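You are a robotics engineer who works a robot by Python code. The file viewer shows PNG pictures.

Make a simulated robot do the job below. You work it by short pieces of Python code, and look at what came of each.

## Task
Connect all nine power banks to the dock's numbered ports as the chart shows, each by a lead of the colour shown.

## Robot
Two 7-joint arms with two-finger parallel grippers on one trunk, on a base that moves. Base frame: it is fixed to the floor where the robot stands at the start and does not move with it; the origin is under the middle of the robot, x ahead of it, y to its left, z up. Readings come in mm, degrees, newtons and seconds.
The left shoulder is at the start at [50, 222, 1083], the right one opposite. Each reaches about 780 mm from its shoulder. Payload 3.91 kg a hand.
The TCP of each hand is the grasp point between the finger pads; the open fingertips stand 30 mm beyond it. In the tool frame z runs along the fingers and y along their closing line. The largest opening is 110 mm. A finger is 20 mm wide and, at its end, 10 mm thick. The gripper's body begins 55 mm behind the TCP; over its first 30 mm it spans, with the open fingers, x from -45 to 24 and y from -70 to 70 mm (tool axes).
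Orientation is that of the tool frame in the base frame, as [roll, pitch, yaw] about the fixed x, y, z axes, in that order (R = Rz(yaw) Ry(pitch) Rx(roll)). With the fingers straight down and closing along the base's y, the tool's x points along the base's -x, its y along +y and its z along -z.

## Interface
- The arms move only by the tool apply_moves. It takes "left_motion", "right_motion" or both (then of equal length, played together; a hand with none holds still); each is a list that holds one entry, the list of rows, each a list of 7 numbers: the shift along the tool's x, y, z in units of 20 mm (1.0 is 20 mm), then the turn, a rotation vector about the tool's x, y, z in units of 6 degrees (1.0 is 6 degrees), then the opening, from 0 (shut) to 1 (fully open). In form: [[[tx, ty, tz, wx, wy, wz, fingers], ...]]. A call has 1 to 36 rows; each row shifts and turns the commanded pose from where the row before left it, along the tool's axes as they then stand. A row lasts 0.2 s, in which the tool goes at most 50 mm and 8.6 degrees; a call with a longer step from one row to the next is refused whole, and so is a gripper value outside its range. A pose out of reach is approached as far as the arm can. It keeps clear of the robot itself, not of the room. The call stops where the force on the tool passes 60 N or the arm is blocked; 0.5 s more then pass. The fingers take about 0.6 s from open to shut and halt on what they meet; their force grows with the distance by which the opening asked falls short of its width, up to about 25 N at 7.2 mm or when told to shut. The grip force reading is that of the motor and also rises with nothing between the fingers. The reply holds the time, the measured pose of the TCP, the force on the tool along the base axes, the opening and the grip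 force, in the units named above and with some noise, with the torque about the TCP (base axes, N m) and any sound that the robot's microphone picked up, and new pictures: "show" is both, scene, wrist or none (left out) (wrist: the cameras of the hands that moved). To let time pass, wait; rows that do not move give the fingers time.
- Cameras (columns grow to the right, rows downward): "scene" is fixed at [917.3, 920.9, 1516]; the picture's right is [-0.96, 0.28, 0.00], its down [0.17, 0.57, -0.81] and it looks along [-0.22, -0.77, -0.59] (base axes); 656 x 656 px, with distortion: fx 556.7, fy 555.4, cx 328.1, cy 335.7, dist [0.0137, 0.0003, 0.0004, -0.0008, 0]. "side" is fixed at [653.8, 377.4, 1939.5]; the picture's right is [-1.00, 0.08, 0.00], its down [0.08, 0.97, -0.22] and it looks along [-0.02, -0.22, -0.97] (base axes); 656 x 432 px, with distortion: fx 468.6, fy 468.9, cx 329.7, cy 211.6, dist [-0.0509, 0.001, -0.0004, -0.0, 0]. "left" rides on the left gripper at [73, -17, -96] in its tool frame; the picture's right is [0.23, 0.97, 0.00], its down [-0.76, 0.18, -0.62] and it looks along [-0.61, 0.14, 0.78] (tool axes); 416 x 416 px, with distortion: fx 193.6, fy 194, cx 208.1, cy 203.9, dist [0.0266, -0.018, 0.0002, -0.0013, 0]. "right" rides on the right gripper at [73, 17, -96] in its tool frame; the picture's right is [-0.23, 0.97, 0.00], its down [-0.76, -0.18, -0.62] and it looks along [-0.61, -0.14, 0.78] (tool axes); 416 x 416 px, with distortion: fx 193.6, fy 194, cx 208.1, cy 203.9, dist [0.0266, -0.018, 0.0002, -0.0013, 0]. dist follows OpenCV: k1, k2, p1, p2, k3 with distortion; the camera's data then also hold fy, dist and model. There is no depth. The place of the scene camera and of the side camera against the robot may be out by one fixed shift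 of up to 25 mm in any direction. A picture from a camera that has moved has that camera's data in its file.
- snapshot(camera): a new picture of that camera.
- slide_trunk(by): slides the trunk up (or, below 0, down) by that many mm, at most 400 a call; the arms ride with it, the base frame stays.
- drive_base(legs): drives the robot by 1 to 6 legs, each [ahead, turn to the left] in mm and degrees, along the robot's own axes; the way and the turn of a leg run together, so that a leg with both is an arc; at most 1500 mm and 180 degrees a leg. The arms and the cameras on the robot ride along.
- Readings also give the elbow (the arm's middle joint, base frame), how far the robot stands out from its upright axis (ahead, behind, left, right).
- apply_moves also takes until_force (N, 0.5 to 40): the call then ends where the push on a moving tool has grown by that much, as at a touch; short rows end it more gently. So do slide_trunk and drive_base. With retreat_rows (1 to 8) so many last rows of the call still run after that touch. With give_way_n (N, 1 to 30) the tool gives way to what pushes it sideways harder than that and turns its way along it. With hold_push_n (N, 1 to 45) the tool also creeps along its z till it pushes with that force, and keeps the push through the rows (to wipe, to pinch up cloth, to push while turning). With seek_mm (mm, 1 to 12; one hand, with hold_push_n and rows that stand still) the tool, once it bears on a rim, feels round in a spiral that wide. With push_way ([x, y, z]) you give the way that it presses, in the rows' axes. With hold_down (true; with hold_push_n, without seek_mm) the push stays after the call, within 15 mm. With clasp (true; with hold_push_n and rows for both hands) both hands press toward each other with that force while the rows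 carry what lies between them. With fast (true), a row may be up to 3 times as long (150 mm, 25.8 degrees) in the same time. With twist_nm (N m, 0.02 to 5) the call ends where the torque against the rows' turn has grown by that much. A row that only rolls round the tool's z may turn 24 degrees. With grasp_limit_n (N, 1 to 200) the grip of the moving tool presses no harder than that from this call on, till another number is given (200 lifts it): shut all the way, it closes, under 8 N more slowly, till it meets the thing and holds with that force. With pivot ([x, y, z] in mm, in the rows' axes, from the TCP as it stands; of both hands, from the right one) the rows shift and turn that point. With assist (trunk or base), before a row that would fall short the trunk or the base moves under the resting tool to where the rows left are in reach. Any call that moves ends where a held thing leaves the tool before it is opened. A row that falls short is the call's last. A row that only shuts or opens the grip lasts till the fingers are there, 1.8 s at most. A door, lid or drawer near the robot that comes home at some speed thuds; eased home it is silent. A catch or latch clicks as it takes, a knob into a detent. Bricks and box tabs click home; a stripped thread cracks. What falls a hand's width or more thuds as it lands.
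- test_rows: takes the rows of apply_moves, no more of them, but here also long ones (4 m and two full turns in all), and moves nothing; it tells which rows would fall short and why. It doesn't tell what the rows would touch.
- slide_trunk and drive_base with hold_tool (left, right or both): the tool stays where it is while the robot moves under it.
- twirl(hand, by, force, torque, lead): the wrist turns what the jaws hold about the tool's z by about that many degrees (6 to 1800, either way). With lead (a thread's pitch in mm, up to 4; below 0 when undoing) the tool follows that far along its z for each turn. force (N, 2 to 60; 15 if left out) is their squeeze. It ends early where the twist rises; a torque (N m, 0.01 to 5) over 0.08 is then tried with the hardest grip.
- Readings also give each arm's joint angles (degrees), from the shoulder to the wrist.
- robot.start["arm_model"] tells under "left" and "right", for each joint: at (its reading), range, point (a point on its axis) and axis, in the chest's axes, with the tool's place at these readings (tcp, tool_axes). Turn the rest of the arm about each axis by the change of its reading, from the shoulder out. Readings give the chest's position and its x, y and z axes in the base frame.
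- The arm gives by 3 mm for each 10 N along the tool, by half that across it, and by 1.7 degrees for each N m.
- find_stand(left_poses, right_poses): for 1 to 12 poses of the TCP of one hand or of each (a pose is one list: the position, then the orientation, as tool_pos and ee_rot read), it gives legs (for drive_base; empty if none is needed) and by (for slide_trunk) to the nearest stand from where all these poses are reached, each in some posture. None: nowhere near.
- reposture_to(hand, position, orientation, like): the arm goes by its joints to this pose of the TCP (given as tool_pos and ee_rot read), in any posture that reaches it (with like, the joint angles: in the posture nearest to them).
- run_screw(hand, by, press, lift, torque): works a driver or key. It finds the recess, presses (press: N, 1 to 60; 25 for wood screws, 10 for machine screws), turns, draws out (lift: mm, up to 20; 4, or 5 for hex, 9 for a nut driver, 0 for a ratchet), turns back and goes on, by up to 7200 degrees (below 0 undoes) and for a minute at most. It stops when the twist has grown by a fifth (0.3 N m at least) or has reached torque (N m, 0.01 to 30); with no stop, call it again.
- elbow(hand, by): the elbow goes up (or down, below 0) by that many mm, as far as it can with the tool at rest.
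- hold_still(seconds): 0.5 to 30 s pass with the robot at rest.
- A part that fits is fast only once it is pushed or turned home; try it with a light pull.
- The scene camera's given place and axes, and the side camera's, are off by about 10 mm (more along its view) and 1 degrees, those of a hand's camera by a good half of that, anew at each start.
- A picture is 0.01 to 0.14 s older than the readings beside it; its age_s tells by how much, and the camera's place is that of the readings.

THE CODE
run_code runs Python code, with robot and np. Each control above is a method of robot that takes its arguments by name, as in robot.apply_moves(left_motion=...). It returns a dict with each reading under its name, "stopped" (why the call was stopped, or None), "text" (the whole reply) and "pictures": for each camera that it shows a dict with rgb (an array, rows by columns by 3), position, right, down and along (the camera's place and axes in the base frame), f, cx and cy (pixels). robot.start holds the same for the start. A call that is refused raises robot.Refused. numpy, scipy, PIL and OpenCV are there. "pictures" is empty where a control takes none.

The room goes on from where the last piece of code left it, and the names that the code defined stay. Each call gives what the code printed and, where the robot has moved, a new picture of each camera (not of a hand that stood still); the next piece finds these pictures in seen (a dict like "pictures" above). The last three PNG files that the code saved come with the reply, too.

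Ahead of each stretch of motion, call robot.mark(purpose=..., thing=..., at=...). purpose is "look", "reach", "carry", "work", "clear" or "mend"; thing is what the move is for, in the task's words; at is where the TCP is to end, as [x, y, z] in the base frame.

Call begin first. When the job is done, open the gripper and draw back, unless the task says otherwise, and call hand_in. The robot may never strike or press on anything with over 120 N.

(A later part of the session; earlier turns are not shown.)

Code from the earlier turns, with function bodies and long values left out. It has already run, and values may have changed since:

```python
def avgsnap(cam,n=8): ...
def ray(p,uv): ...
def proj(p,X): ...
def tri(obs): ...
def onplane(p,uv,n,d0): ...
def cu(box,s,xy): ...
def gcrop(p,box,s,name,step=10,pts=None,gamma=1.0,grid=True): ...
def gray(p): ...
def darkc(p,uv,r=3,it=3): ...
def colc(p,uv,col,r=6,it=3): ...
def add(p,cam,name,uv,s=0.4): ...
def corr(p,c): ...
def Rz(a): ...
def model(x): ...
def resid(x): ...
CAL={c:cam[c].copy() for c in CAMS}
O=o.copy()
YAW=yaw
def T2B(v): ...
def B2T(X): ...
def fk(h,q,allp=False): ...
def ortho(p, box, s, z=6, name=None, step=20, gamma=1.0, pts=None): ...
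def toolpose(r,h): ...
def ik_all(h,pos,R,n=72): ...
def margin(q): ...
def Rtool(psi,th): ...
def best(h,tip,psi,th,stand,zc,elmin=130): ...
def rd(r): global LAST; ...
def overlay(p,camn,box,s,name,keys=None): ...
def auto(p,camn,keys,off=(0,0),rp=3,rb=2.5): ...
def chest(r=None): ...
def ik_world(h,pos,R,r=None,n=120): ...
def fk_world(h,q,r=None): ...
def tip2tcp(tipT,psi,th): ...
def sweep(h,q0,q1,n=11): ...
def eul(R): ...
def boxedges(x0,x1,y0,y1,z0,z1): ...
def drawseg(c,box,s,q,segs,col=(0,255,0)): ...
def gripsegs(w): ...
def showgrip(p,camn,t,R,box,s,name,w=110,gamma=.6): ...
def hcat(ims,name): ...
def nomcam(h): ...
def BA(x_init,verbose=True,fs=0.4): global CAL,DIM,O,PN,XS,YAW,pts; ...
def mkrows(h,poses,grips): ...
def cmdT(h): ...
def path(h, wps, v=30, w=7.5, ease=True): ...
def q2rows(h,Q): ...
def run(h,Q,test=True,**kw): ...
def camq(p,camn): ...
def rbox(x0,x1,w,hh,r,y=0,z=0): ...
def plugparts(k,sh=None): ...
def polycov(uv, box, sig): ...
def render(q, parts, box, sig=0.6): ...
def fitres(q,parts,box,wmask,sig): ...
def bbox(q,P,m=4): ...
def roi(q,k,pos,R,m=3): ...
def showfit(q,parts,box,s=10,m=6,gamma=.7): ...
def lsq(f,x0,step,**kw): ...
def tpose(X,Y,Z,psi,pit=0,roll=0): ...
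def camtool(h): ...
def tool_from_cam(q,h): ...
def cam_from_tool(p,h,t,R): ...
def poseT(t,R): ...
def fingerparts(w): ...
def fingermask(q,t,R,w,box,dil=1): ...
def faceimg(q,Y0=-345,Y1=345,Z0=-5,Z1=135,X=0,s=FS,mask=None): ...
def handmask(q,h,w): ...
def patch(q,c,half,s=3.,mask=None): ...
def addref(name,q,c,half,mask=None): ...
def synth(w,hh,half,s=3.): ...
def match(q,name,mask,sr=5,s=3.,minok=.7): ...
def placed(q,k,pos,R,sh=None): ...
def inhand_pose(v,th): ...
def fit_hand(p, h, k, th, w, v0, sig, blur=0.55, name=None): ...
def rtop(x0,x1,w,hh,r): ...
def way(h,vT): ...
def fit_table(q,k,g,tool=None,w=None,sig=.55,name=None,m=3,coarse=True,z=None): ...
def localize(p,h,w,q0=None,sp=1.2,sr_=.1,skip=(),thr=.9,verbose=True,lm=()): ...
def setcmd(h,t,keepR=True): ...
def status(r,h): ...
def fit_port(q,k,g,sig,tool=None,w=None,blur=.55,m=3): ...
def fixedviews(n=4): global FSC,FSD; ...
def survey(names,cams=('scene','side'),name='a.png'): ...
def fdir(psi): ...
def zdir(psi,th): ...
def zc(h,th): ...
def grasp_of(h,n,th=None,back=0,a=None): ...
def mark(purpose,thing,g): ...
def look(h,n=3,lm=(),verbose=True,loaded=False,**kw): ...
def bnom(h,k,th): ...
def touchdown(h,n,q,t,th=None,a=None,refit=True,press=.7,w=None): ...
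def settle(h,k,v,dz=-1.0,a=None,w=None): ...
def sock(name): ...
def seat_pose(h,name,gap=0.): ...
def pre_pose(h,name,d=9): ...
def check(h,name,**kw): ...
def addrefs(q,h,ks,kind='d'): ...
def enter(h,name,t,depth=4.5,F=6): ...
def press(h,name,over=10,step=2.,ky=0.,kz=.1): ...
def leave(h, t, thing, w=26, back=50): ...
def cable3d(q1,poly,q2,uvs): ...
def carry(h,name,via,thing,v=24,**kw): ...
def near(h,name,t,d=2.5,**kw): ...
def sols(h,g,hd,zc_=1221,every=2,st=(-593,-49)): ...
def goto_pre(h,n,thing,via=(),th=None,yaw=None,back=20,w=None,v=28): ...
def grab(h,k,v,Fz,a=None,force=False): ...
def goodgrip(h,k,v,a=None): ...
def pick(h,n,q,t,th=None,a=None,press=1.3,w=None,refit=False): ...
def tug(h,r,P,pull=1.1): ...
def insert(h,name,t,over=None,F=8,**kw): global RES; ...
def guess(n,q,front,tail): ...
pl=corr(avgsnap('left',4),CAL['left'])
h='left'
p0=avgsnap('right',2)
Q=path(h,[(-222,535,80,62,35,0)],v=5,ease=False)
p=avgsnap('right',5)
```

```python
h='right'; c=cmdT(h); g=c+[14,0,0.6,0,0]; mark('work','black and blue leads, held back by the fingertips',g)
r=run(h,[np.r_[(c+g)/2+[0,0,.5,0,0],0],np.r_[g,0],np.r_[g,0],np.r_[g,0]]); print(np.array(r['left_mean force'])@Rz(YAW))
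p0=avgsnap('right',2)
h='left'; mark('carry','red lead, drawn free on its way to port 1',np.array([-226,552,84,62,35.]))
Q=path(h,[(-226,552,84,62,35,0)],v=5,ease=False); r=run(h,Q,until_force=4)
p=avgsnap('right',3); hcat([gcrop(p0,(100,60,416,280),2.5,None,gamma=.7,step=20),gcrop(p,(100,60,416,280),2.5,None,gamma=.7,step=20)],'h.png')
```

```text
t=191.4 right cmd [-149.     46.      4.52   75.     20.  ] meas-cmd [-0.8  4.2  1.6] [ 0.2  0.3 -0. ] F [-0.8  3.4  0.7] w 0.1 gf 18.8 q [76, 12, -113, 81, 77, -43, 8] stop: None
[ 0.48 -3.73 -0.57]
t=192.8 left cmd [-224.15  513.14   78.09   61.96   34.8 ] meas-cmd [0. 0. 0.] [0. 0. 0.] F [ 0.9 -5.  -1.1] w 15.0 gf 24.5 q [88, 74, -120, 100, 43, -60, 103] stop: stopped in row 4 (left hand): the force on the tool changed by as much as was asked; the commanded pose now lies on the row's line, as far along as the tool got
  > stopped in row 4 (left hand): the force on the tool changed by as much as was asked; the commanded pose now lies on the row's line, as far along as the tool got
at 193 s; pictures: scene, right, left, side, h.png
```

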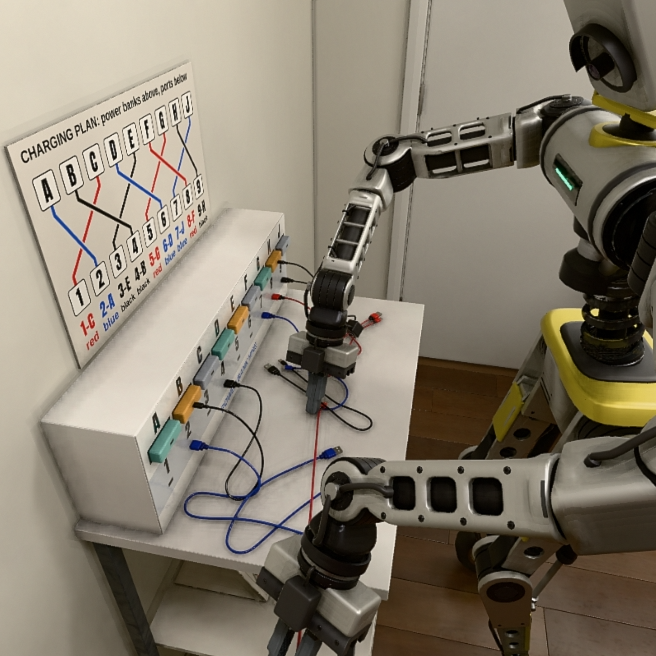

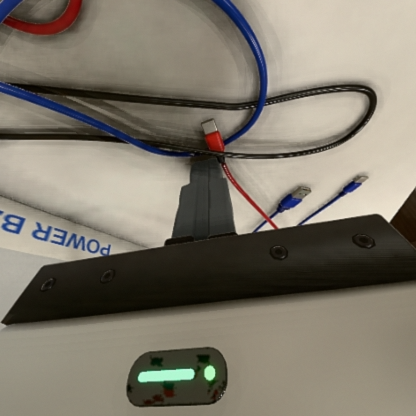

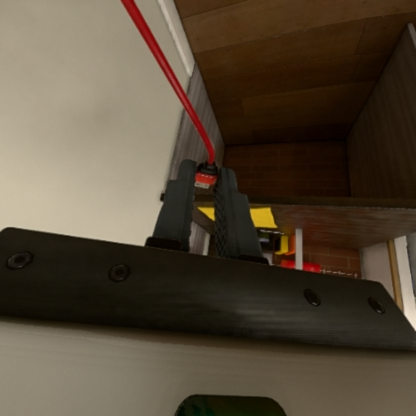

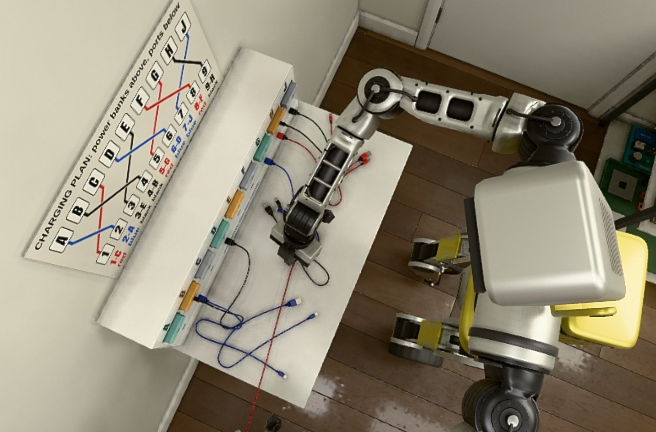

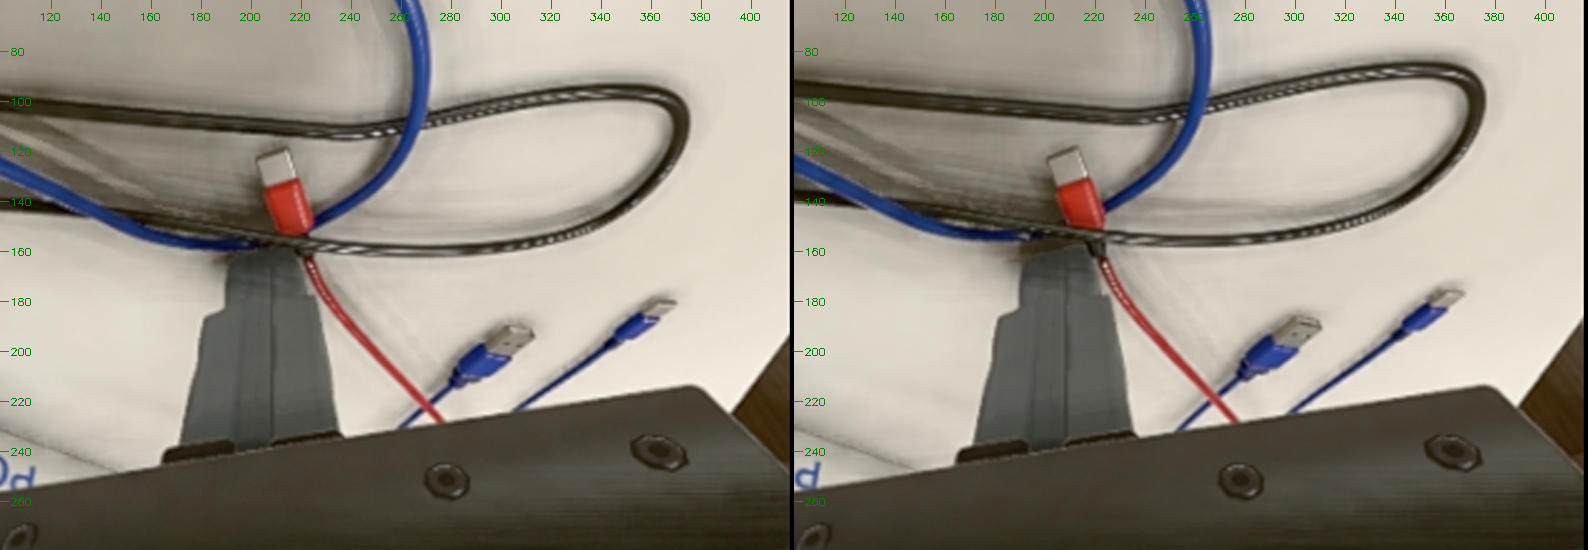

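```python
h='left'; c=cmdT(h); g=np.array([-224,499,76,62,35.]); mark('mend','red lead, slackened to free its small plug',g)
r=run(h,[np.r_[(c+g)/2,0],np.r_[g,0]],show='none')
h='right'; c=cmdT(h); g=c+[17,5,0,0,0]; mark('mend','fingertips moved off the red plug',g)
r=run(h,[np.r_[c+[7,4,.5,0,0],0],np.r_[g,0],np.r_[g,0],np.r_[g,0]]); print(np.array(r['left_mean force'])@Rz(YAW))
p0=avgsnap('right',2); gcrop(p0,(100,60,416,280),3,'h.png',gamma=.7,step=20)
```

```text
t=193.7 left cmd [-224.  499.   76.   62.   35.] meas-cmd [ 1.2  2.3 -0.5] [0.6 0.3 0.1] F [-0.2 -0.3  0.5] w 15.0 gf 24.6 q [88, 73, -120, 101, 41, -62, 106] stop: None
t=194.7 right cmd [-132.     51.      4.52   75.     20.  ] meas-cmd [-0.6  5.1  1.8] [ 0.4  0.3 -0. ] F [ 0.2  0.1 -0.1] w 0.1 gf 19.2 q [76, 11, -111, 75, 81, -44, 2] stop: None
[-0.04 -0.36  0.03]
at 195 s; pictures: scene, right, left, side, h.png
```

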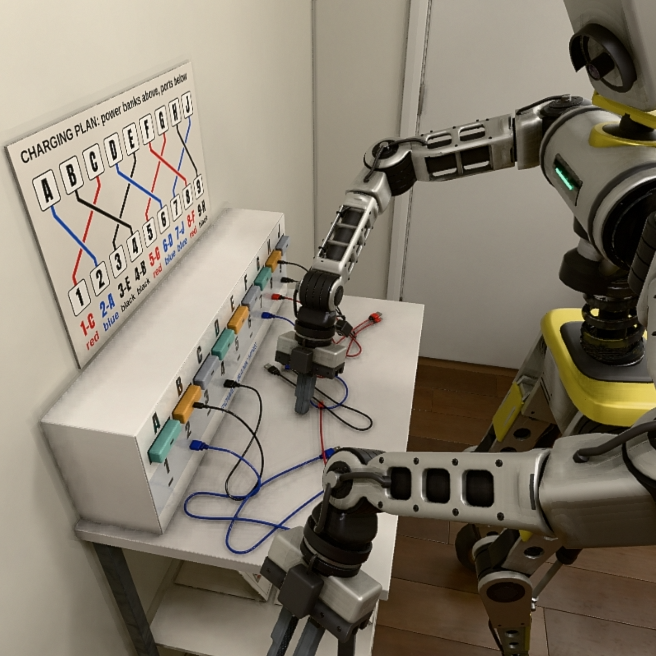

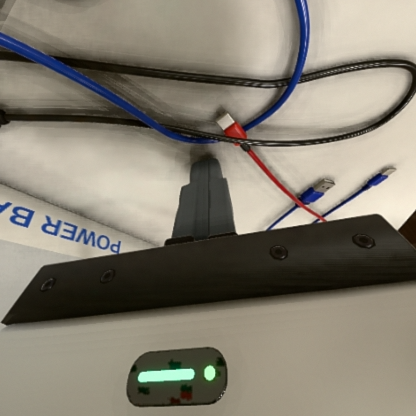

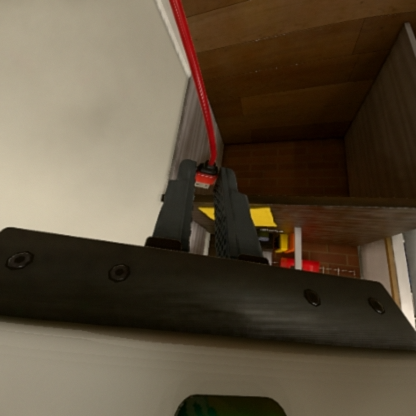

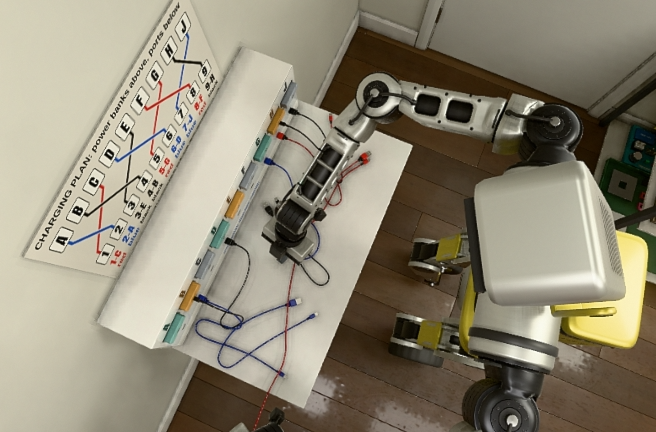

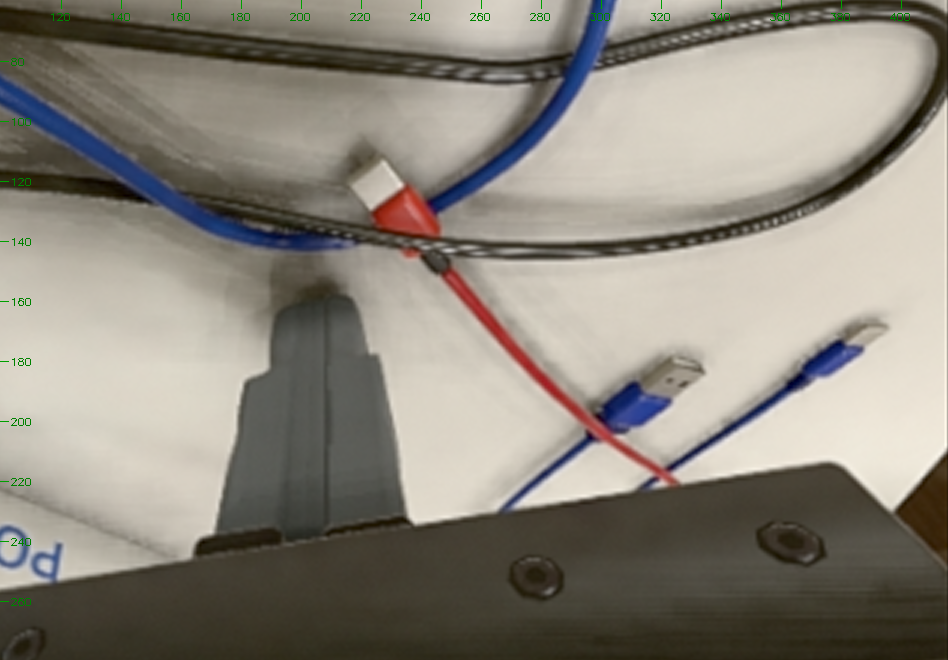

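```python
h='left'; g=np.array([-232,566,82,62,35.]); mark('carry','red lead, drawn free on its way to port 1',g)
Q=path(h,[np.r_[g,0]],v=5,ease=False); r=run(h,Q,until_force=4)
p=avgsnap('right',3); gcrop(p,(100,60,416,280),3,'h.png',gamma=.7,step=20)
fixedviews(3); ortho(FSD,(-340,20,-360,360),2,z=4,name='o.png',step=40,gamma=.8)
```

```text
t=197.9 left cmd [-232.  566.   82.   62.   35.] meas-cmd [-1.6  1.5  0.4] [0.5 0.4 0.1] F [-0.2  0.4 -0.3] w 15.0 gf 25.0 q [88, 78, -118, 93, 46, -54, 94] stop: None
at 198 s; pictures: scene, left, side, h.png, o.png
```

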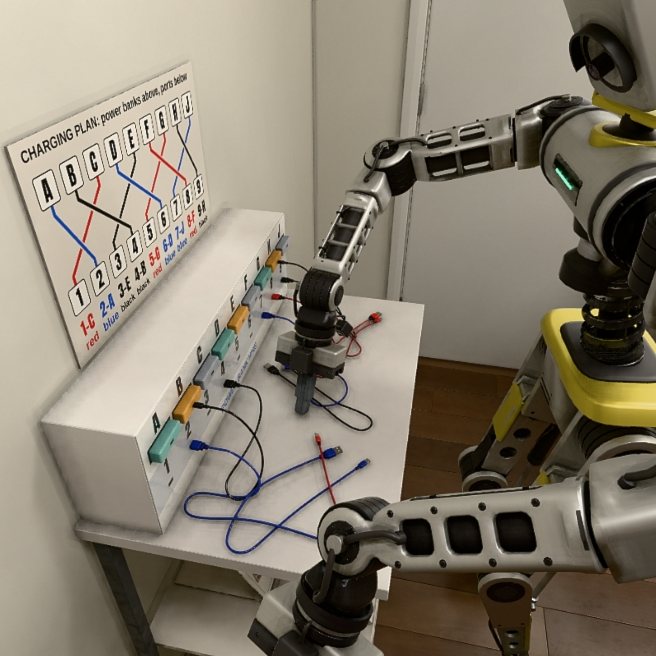

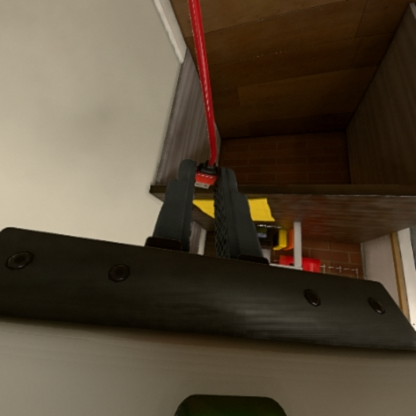

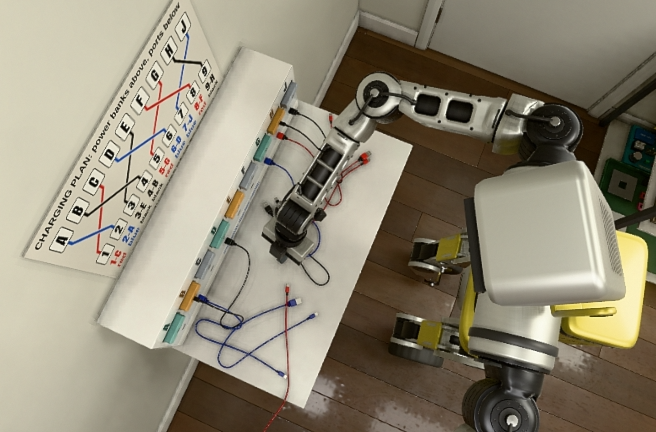

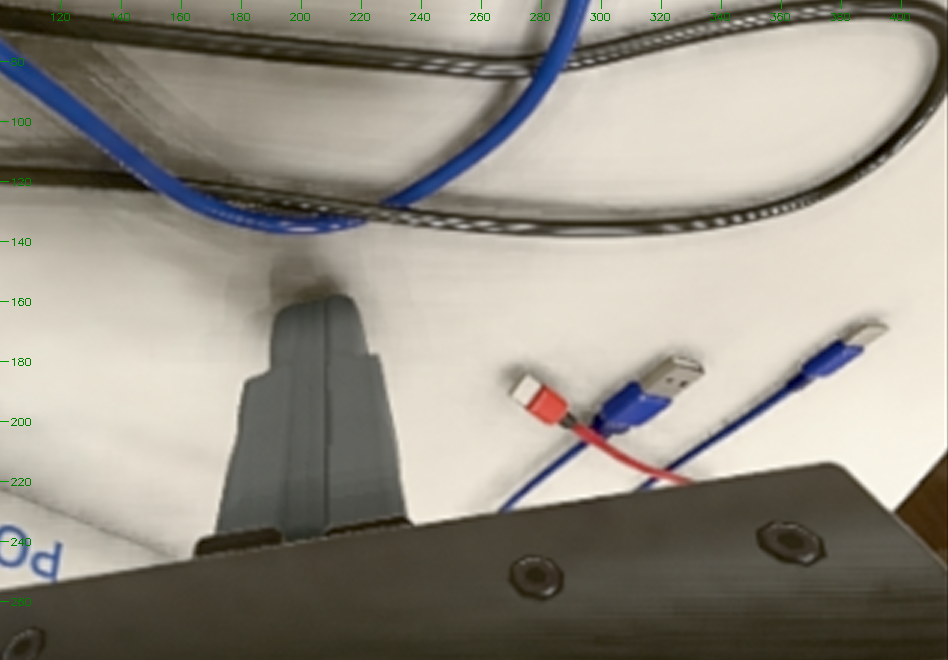

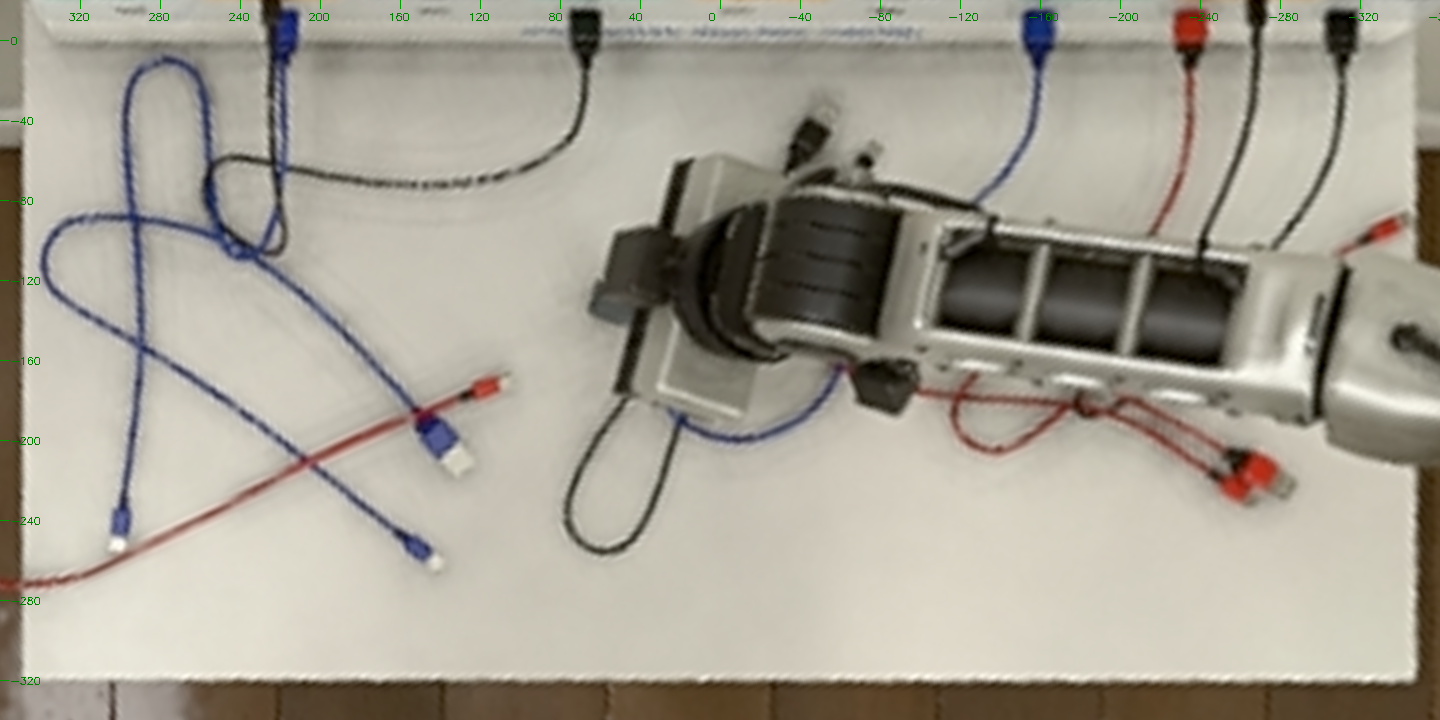

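```python
r=carry('left','1',[(-165,505,120,32,35),(-108,395,110,6,35),(-80,305,74,0,35)],'red lead big plug to port 1')
q,t,P,ob=check('left','1')
```

```text
t=201.9 left cmd [-33.12 287.5   63.09  -0.    35.  ] meas-cmd [ 0.4  2.9 -2.8] [0.2 0.3 0.1] F [ 0.2 -0.1  0.3] w 15.0 gf 24.6 q [84, 44, -117, 81, 57, -32, 55] stop: None
 loc d2(0.96 -0.0 -0.0) | shift [-0.64 -1.   -1.54] [ 0.02 -0.01  0.01]
  tool [-33.07 288.73  59.18   0.15  34.69   0.27] cmd [-33.12 287.5   63.09  -0.    35.  ]
  held was [12.12  0.22 -3.09  0.01 -0.15] now [12.42  0.21 -3.09  0.01 -0.25] [12.11  0.17 -3.08  1.04 -0.25]
  off [ 0.05  1.23 -3.91  0.15 -0.31]
at 202 s; pictures: scene, left, side, a.png
```

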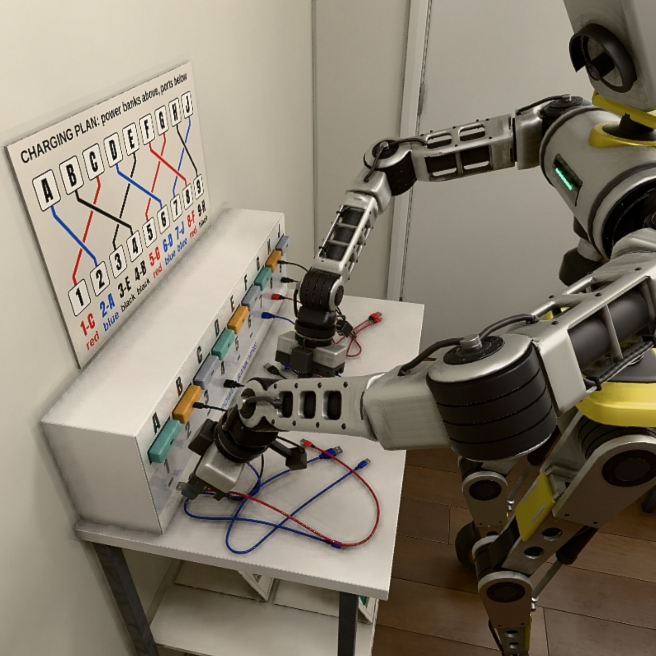

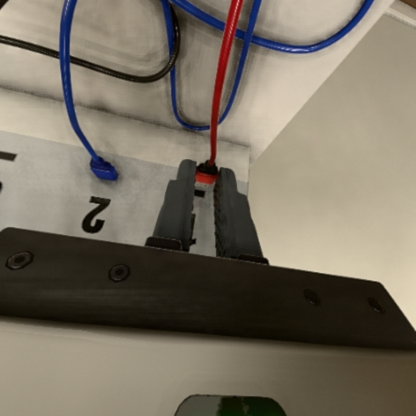

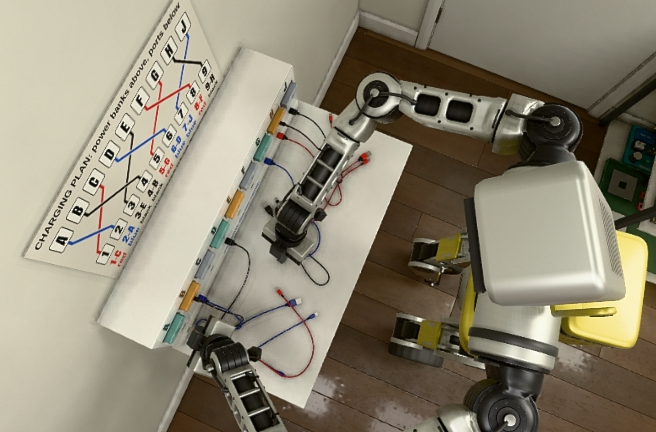

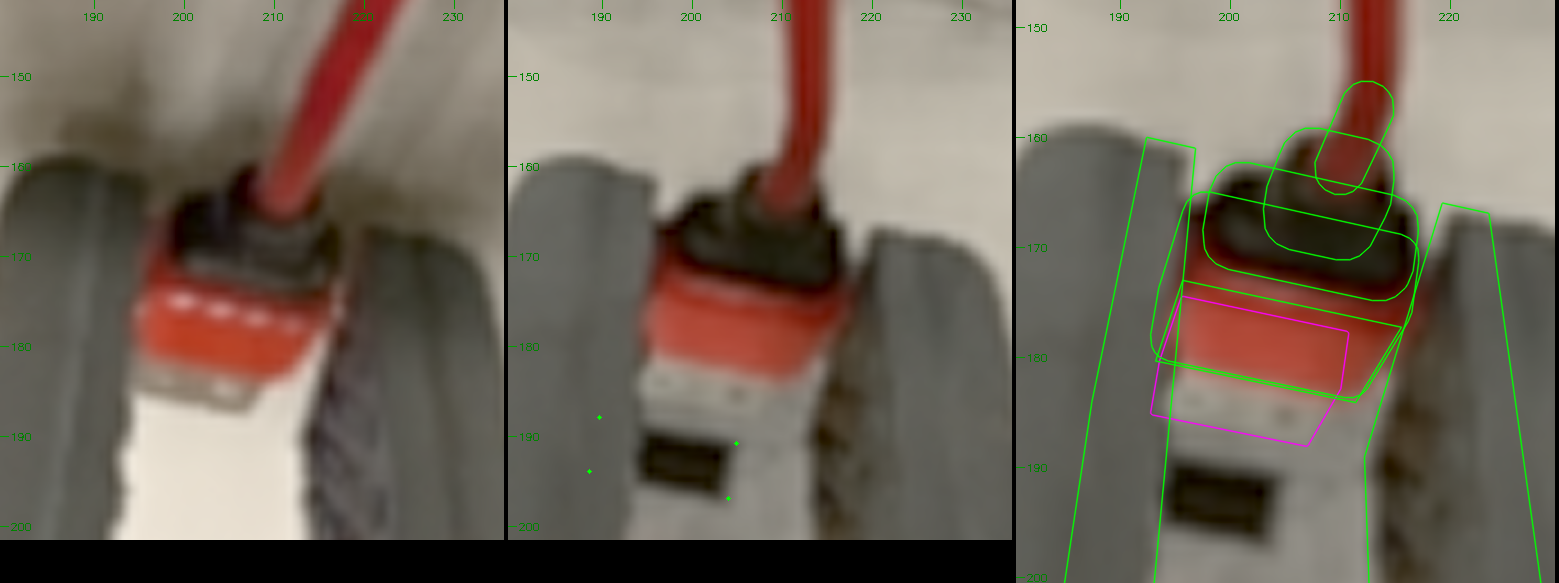

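```python
ok=insert('left','1',t); q,t,P,r=RES; print(ok)
```

```text
t=202.8 left cmd [-26.62 287.5   63.09  -0.15  35.31] meas-cmd [-2.9  0.7  0.7] [0.4 0.2 0.4] F [ 0.7 -0.5  0.2] w 15.0 gf 25.4 q [84, 43, -117, 80, 58, -32, 54] stop: None
 loc d2(0.96 -0.0 -0.0) | shift [-0.3  -0.39 -0.77] [ 0.01 -0.    0.01]
  tool [-28.66 287.8   63.3    0.22  35.11   0.42] cmd [-26.62 287.5   63.09  -0.15  35.31]
  off [-2.04  0.3   0.22  0.22  0.11]
t=204.8 left cmd [-19.12 287.5   63.09  -0.15  35.31] meas-cmd [-0.8  1.1  0.5] [0.3 0.4 0.1] F [-4.8 -0.6  1.3] w 15.0 gf 25.2 q [84, 42, -117, 78, 61, -32, 52] stop: None
  depth 4.1 tool [-20.06 287.79  63.36   0.04  34.91   0.31]
t=206.8 left cmd [ -3.62 287.5   63.94  -0.15  35.31] meas-cmd [-5.7  0.9  1. ] [0.4 1.4 0.2] F [-18.3  -2.    3.5] w 15.0 gf 24.4 q [84, 39, -117, 74, 66, -32, 46] stop: None
  > heard: snap
  gap -1.44 tool [-10.68 287.46  63.25   0.02  33.91   0.4 ]
t=207.9 left cmd [-14.11 287.5   63.09  -0.15  35.31] meas-cmd [3.2 0.5 2. ] [0.4 0.3 0.2] F [ 2.5 -0.1 -2.9] w 15.0 gf 25.1 q [84, 40, -116, 75, 62, -32, 50] stop: None
  moved under pull -0.84 [-11.52 287.81  63.19   0.07  35.04   0.46]
True
at 208 s; pictures: scene, left, side, a.png
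```

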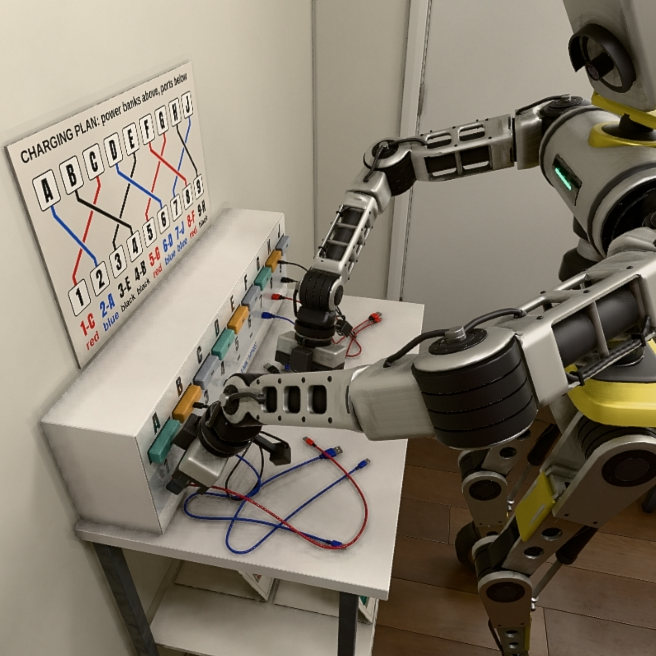

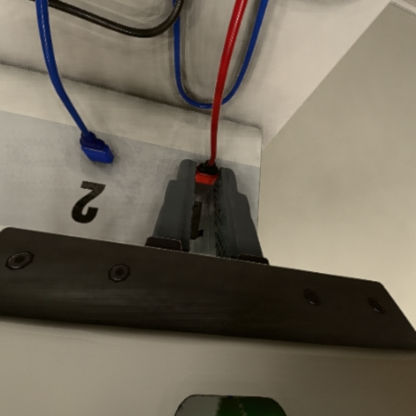

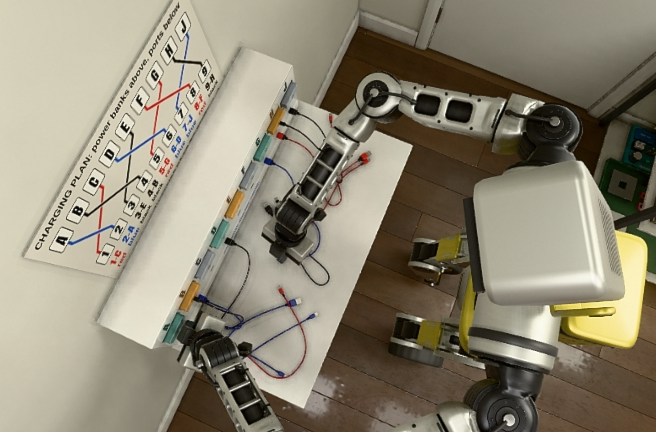

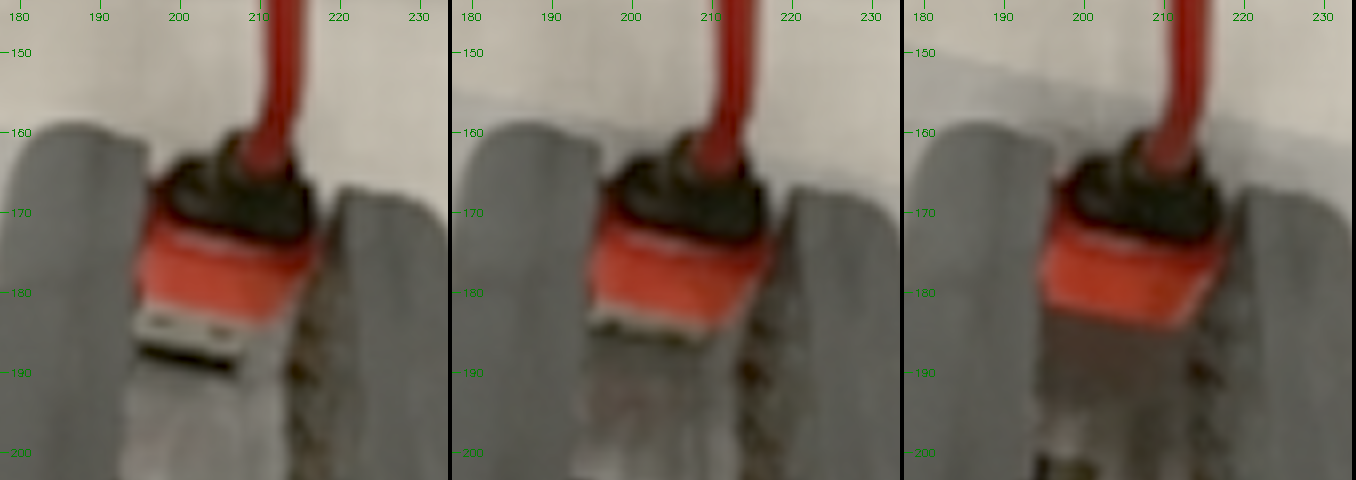

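```python
tL=t
fixedviews(6); ortho(FSD,(-340,20,-360,360),2,z=4,name='o.png',step=40,gamma=.8)
gcrop(FSC,(240,340,400,570),5,'s.png',gamma=.7)
p=avgsnap('right',4); gcrop(p,(0,0,416,260),3,'h.png',gamma=.7,step=20)
```

```text
at 208 s; pictures: o.png, s.png, h.png
```

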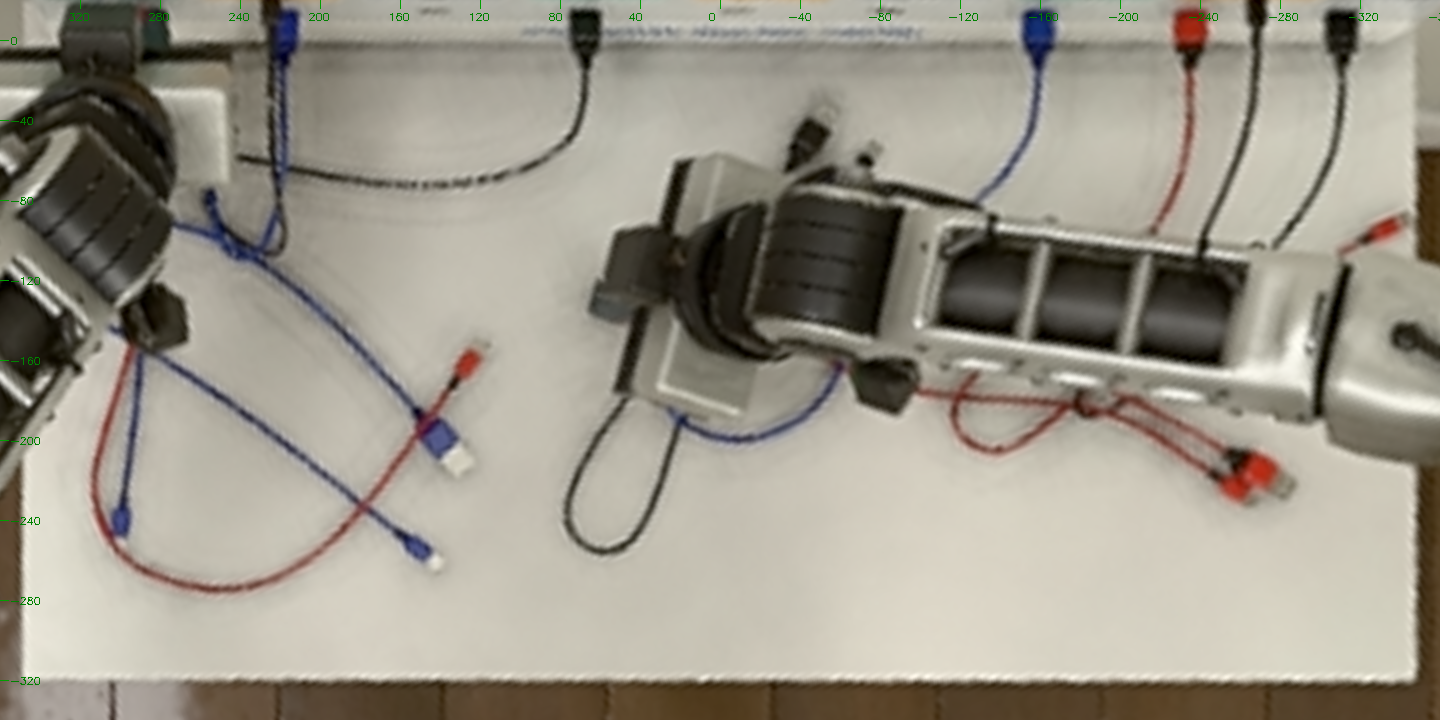

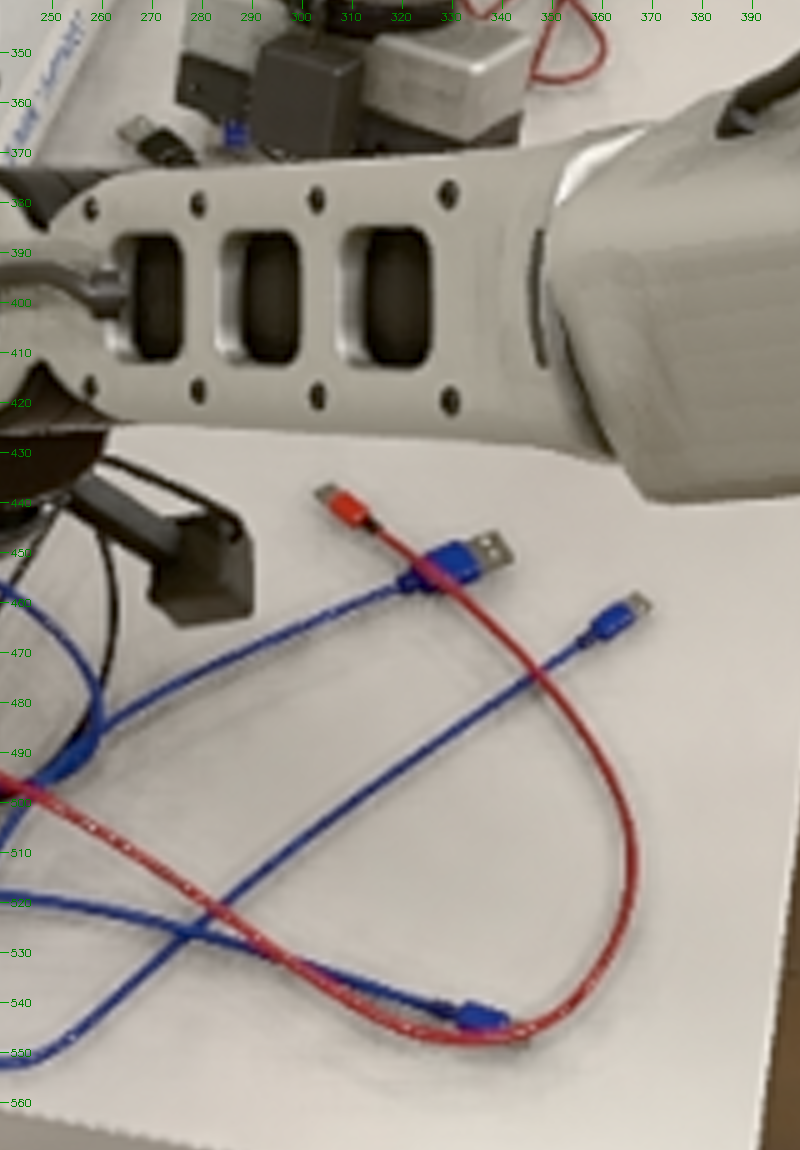

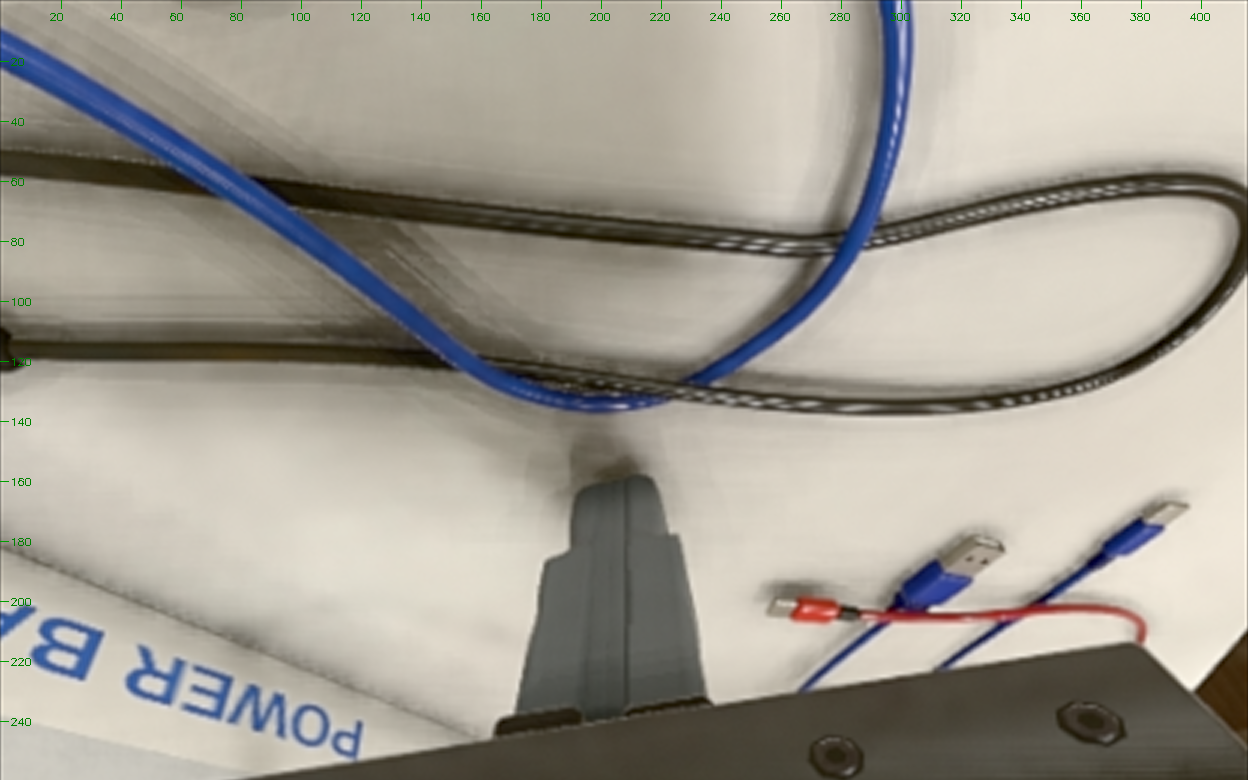

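```python
gcrop(FSC,(255,345,315,385),18,'s.png',gamma=.7,step=5)
print(B2T(onplane(FSC,(286.5,366.5),[0,0,1],O[2]+5)))
pr=corr(avgsnap('right',4),CAL['right']); gcrop(pr,(0,0,120,160),6,'h.png',gamma=.7)
ortho(FSD,(-120,0,-130,10),8,z=4,name='o.png',step=20,gamma=.8)
```

```text
[-73.09 -58.03   5.  ]
at 208 s; pictures: s.png, h.png, o.png
```

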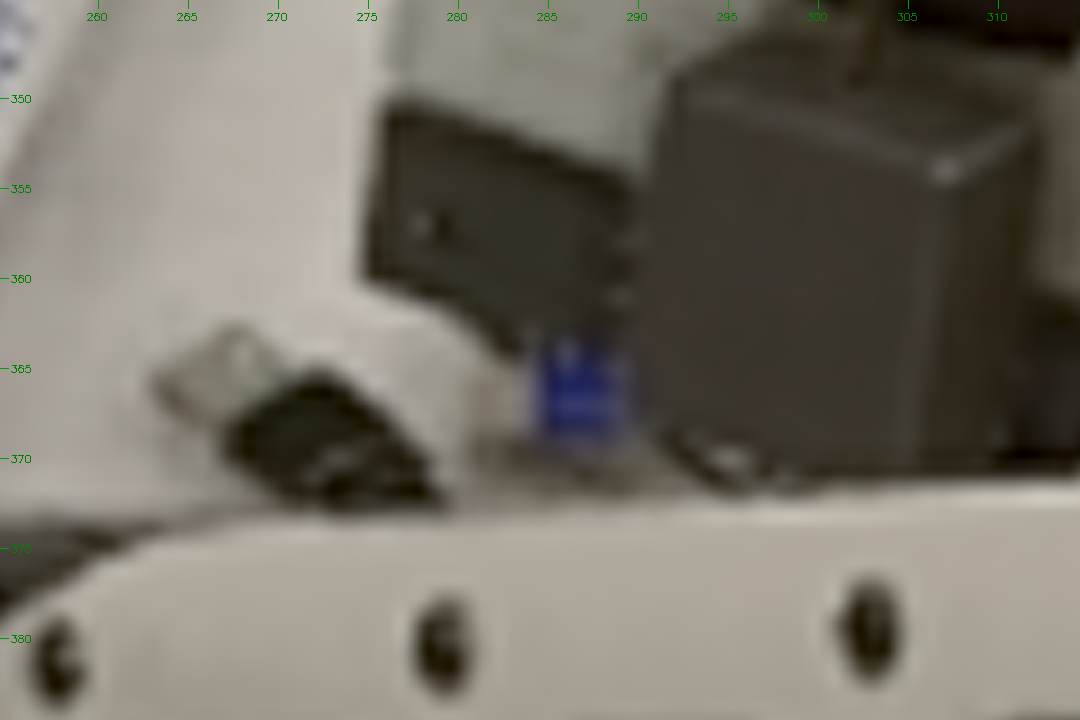

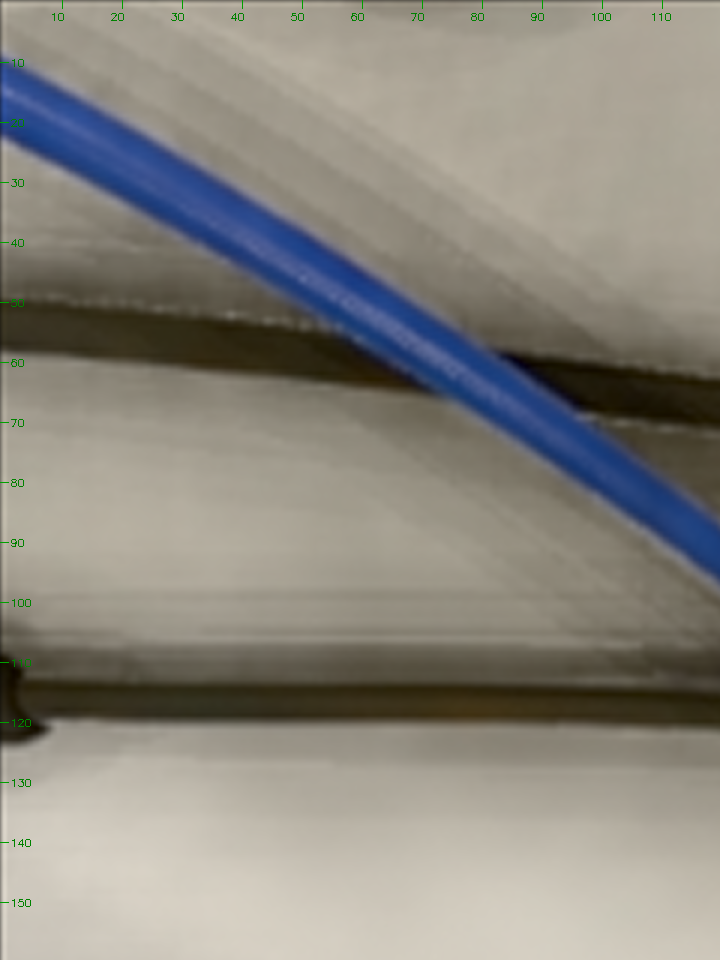

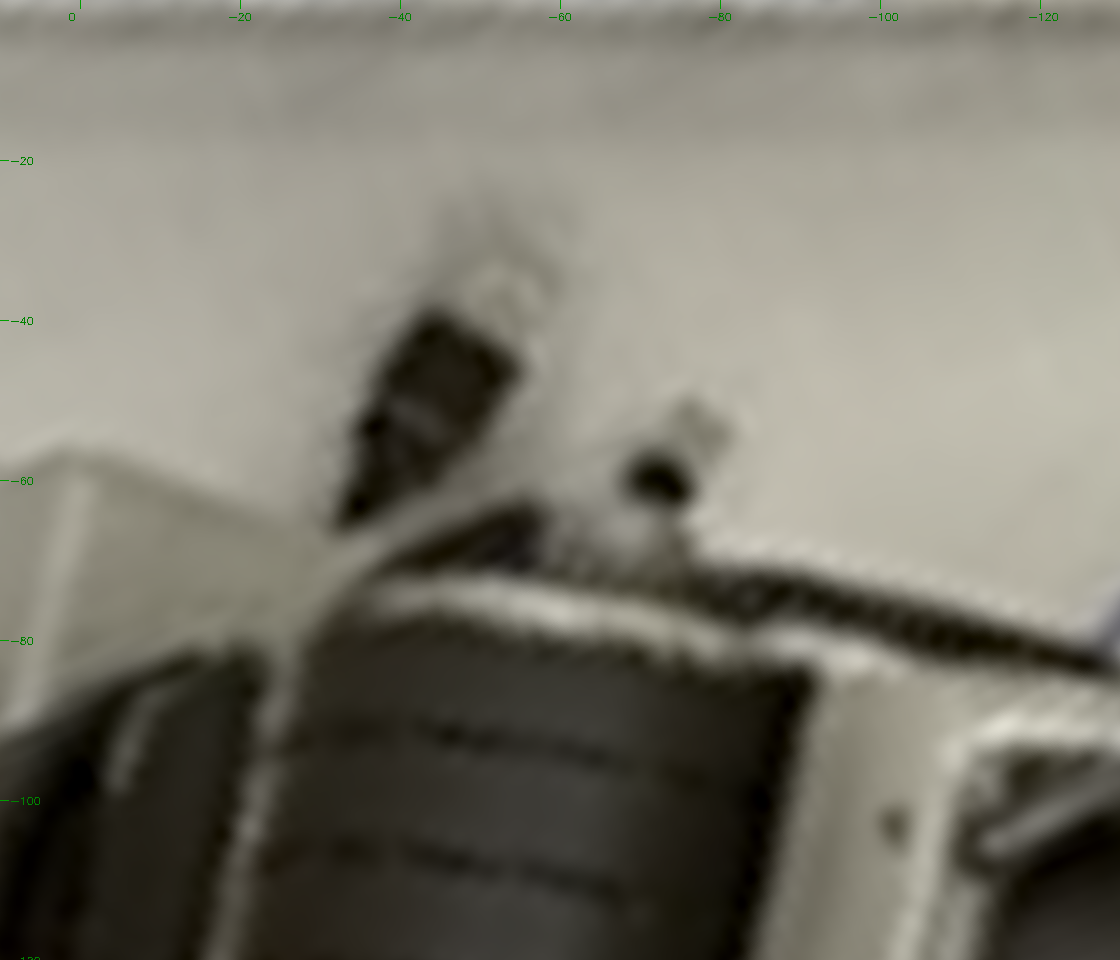

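```python
h='right'; g=np.array([-90,-55,48,12,10.]); mark('reach','blue lead small plug',g)
Q=path(h,[(-132,45,35,72,19,3),(-115,-10,65,40,13,14),np.r_[g,18]],v=28); r=run(h,np.vstack([Q,Q[-1]]))
q,t,P,ob=look(h,4)
gcrop(q,(110,60,300,220),6,'h.png',gamma=.7)
ortho(q,(-160,-20,-120,20),7,z=4,name='o.png',step=20,gamma=.7)
```

```text
t=210.6 right cmd [-90. -55.  48.  12.  10.] meas-cmd [-2.6  4.6  0.5] [ 0.7  0.5 -0.2] F [ 0.8  0.3 -0.3] w 17.8 gf 0.1 q [83, 19, -110, 83, 77, -62, 66] stop: None
 loc t0(0.97 -0.1 -0.0) t1(0.96 0.0 0.0) t2(0.96 0.0 0.0) | shift [0.72 0.1  0.39] [-0.02 -0.    0.01]
  tool [-91.14 -49.85  48.66  11.87   9.82   0.8 ] cmd [-90. -55.  48.  12.  10.]
at 211 s; pictures: scene, right, side, h.png, o.png
```

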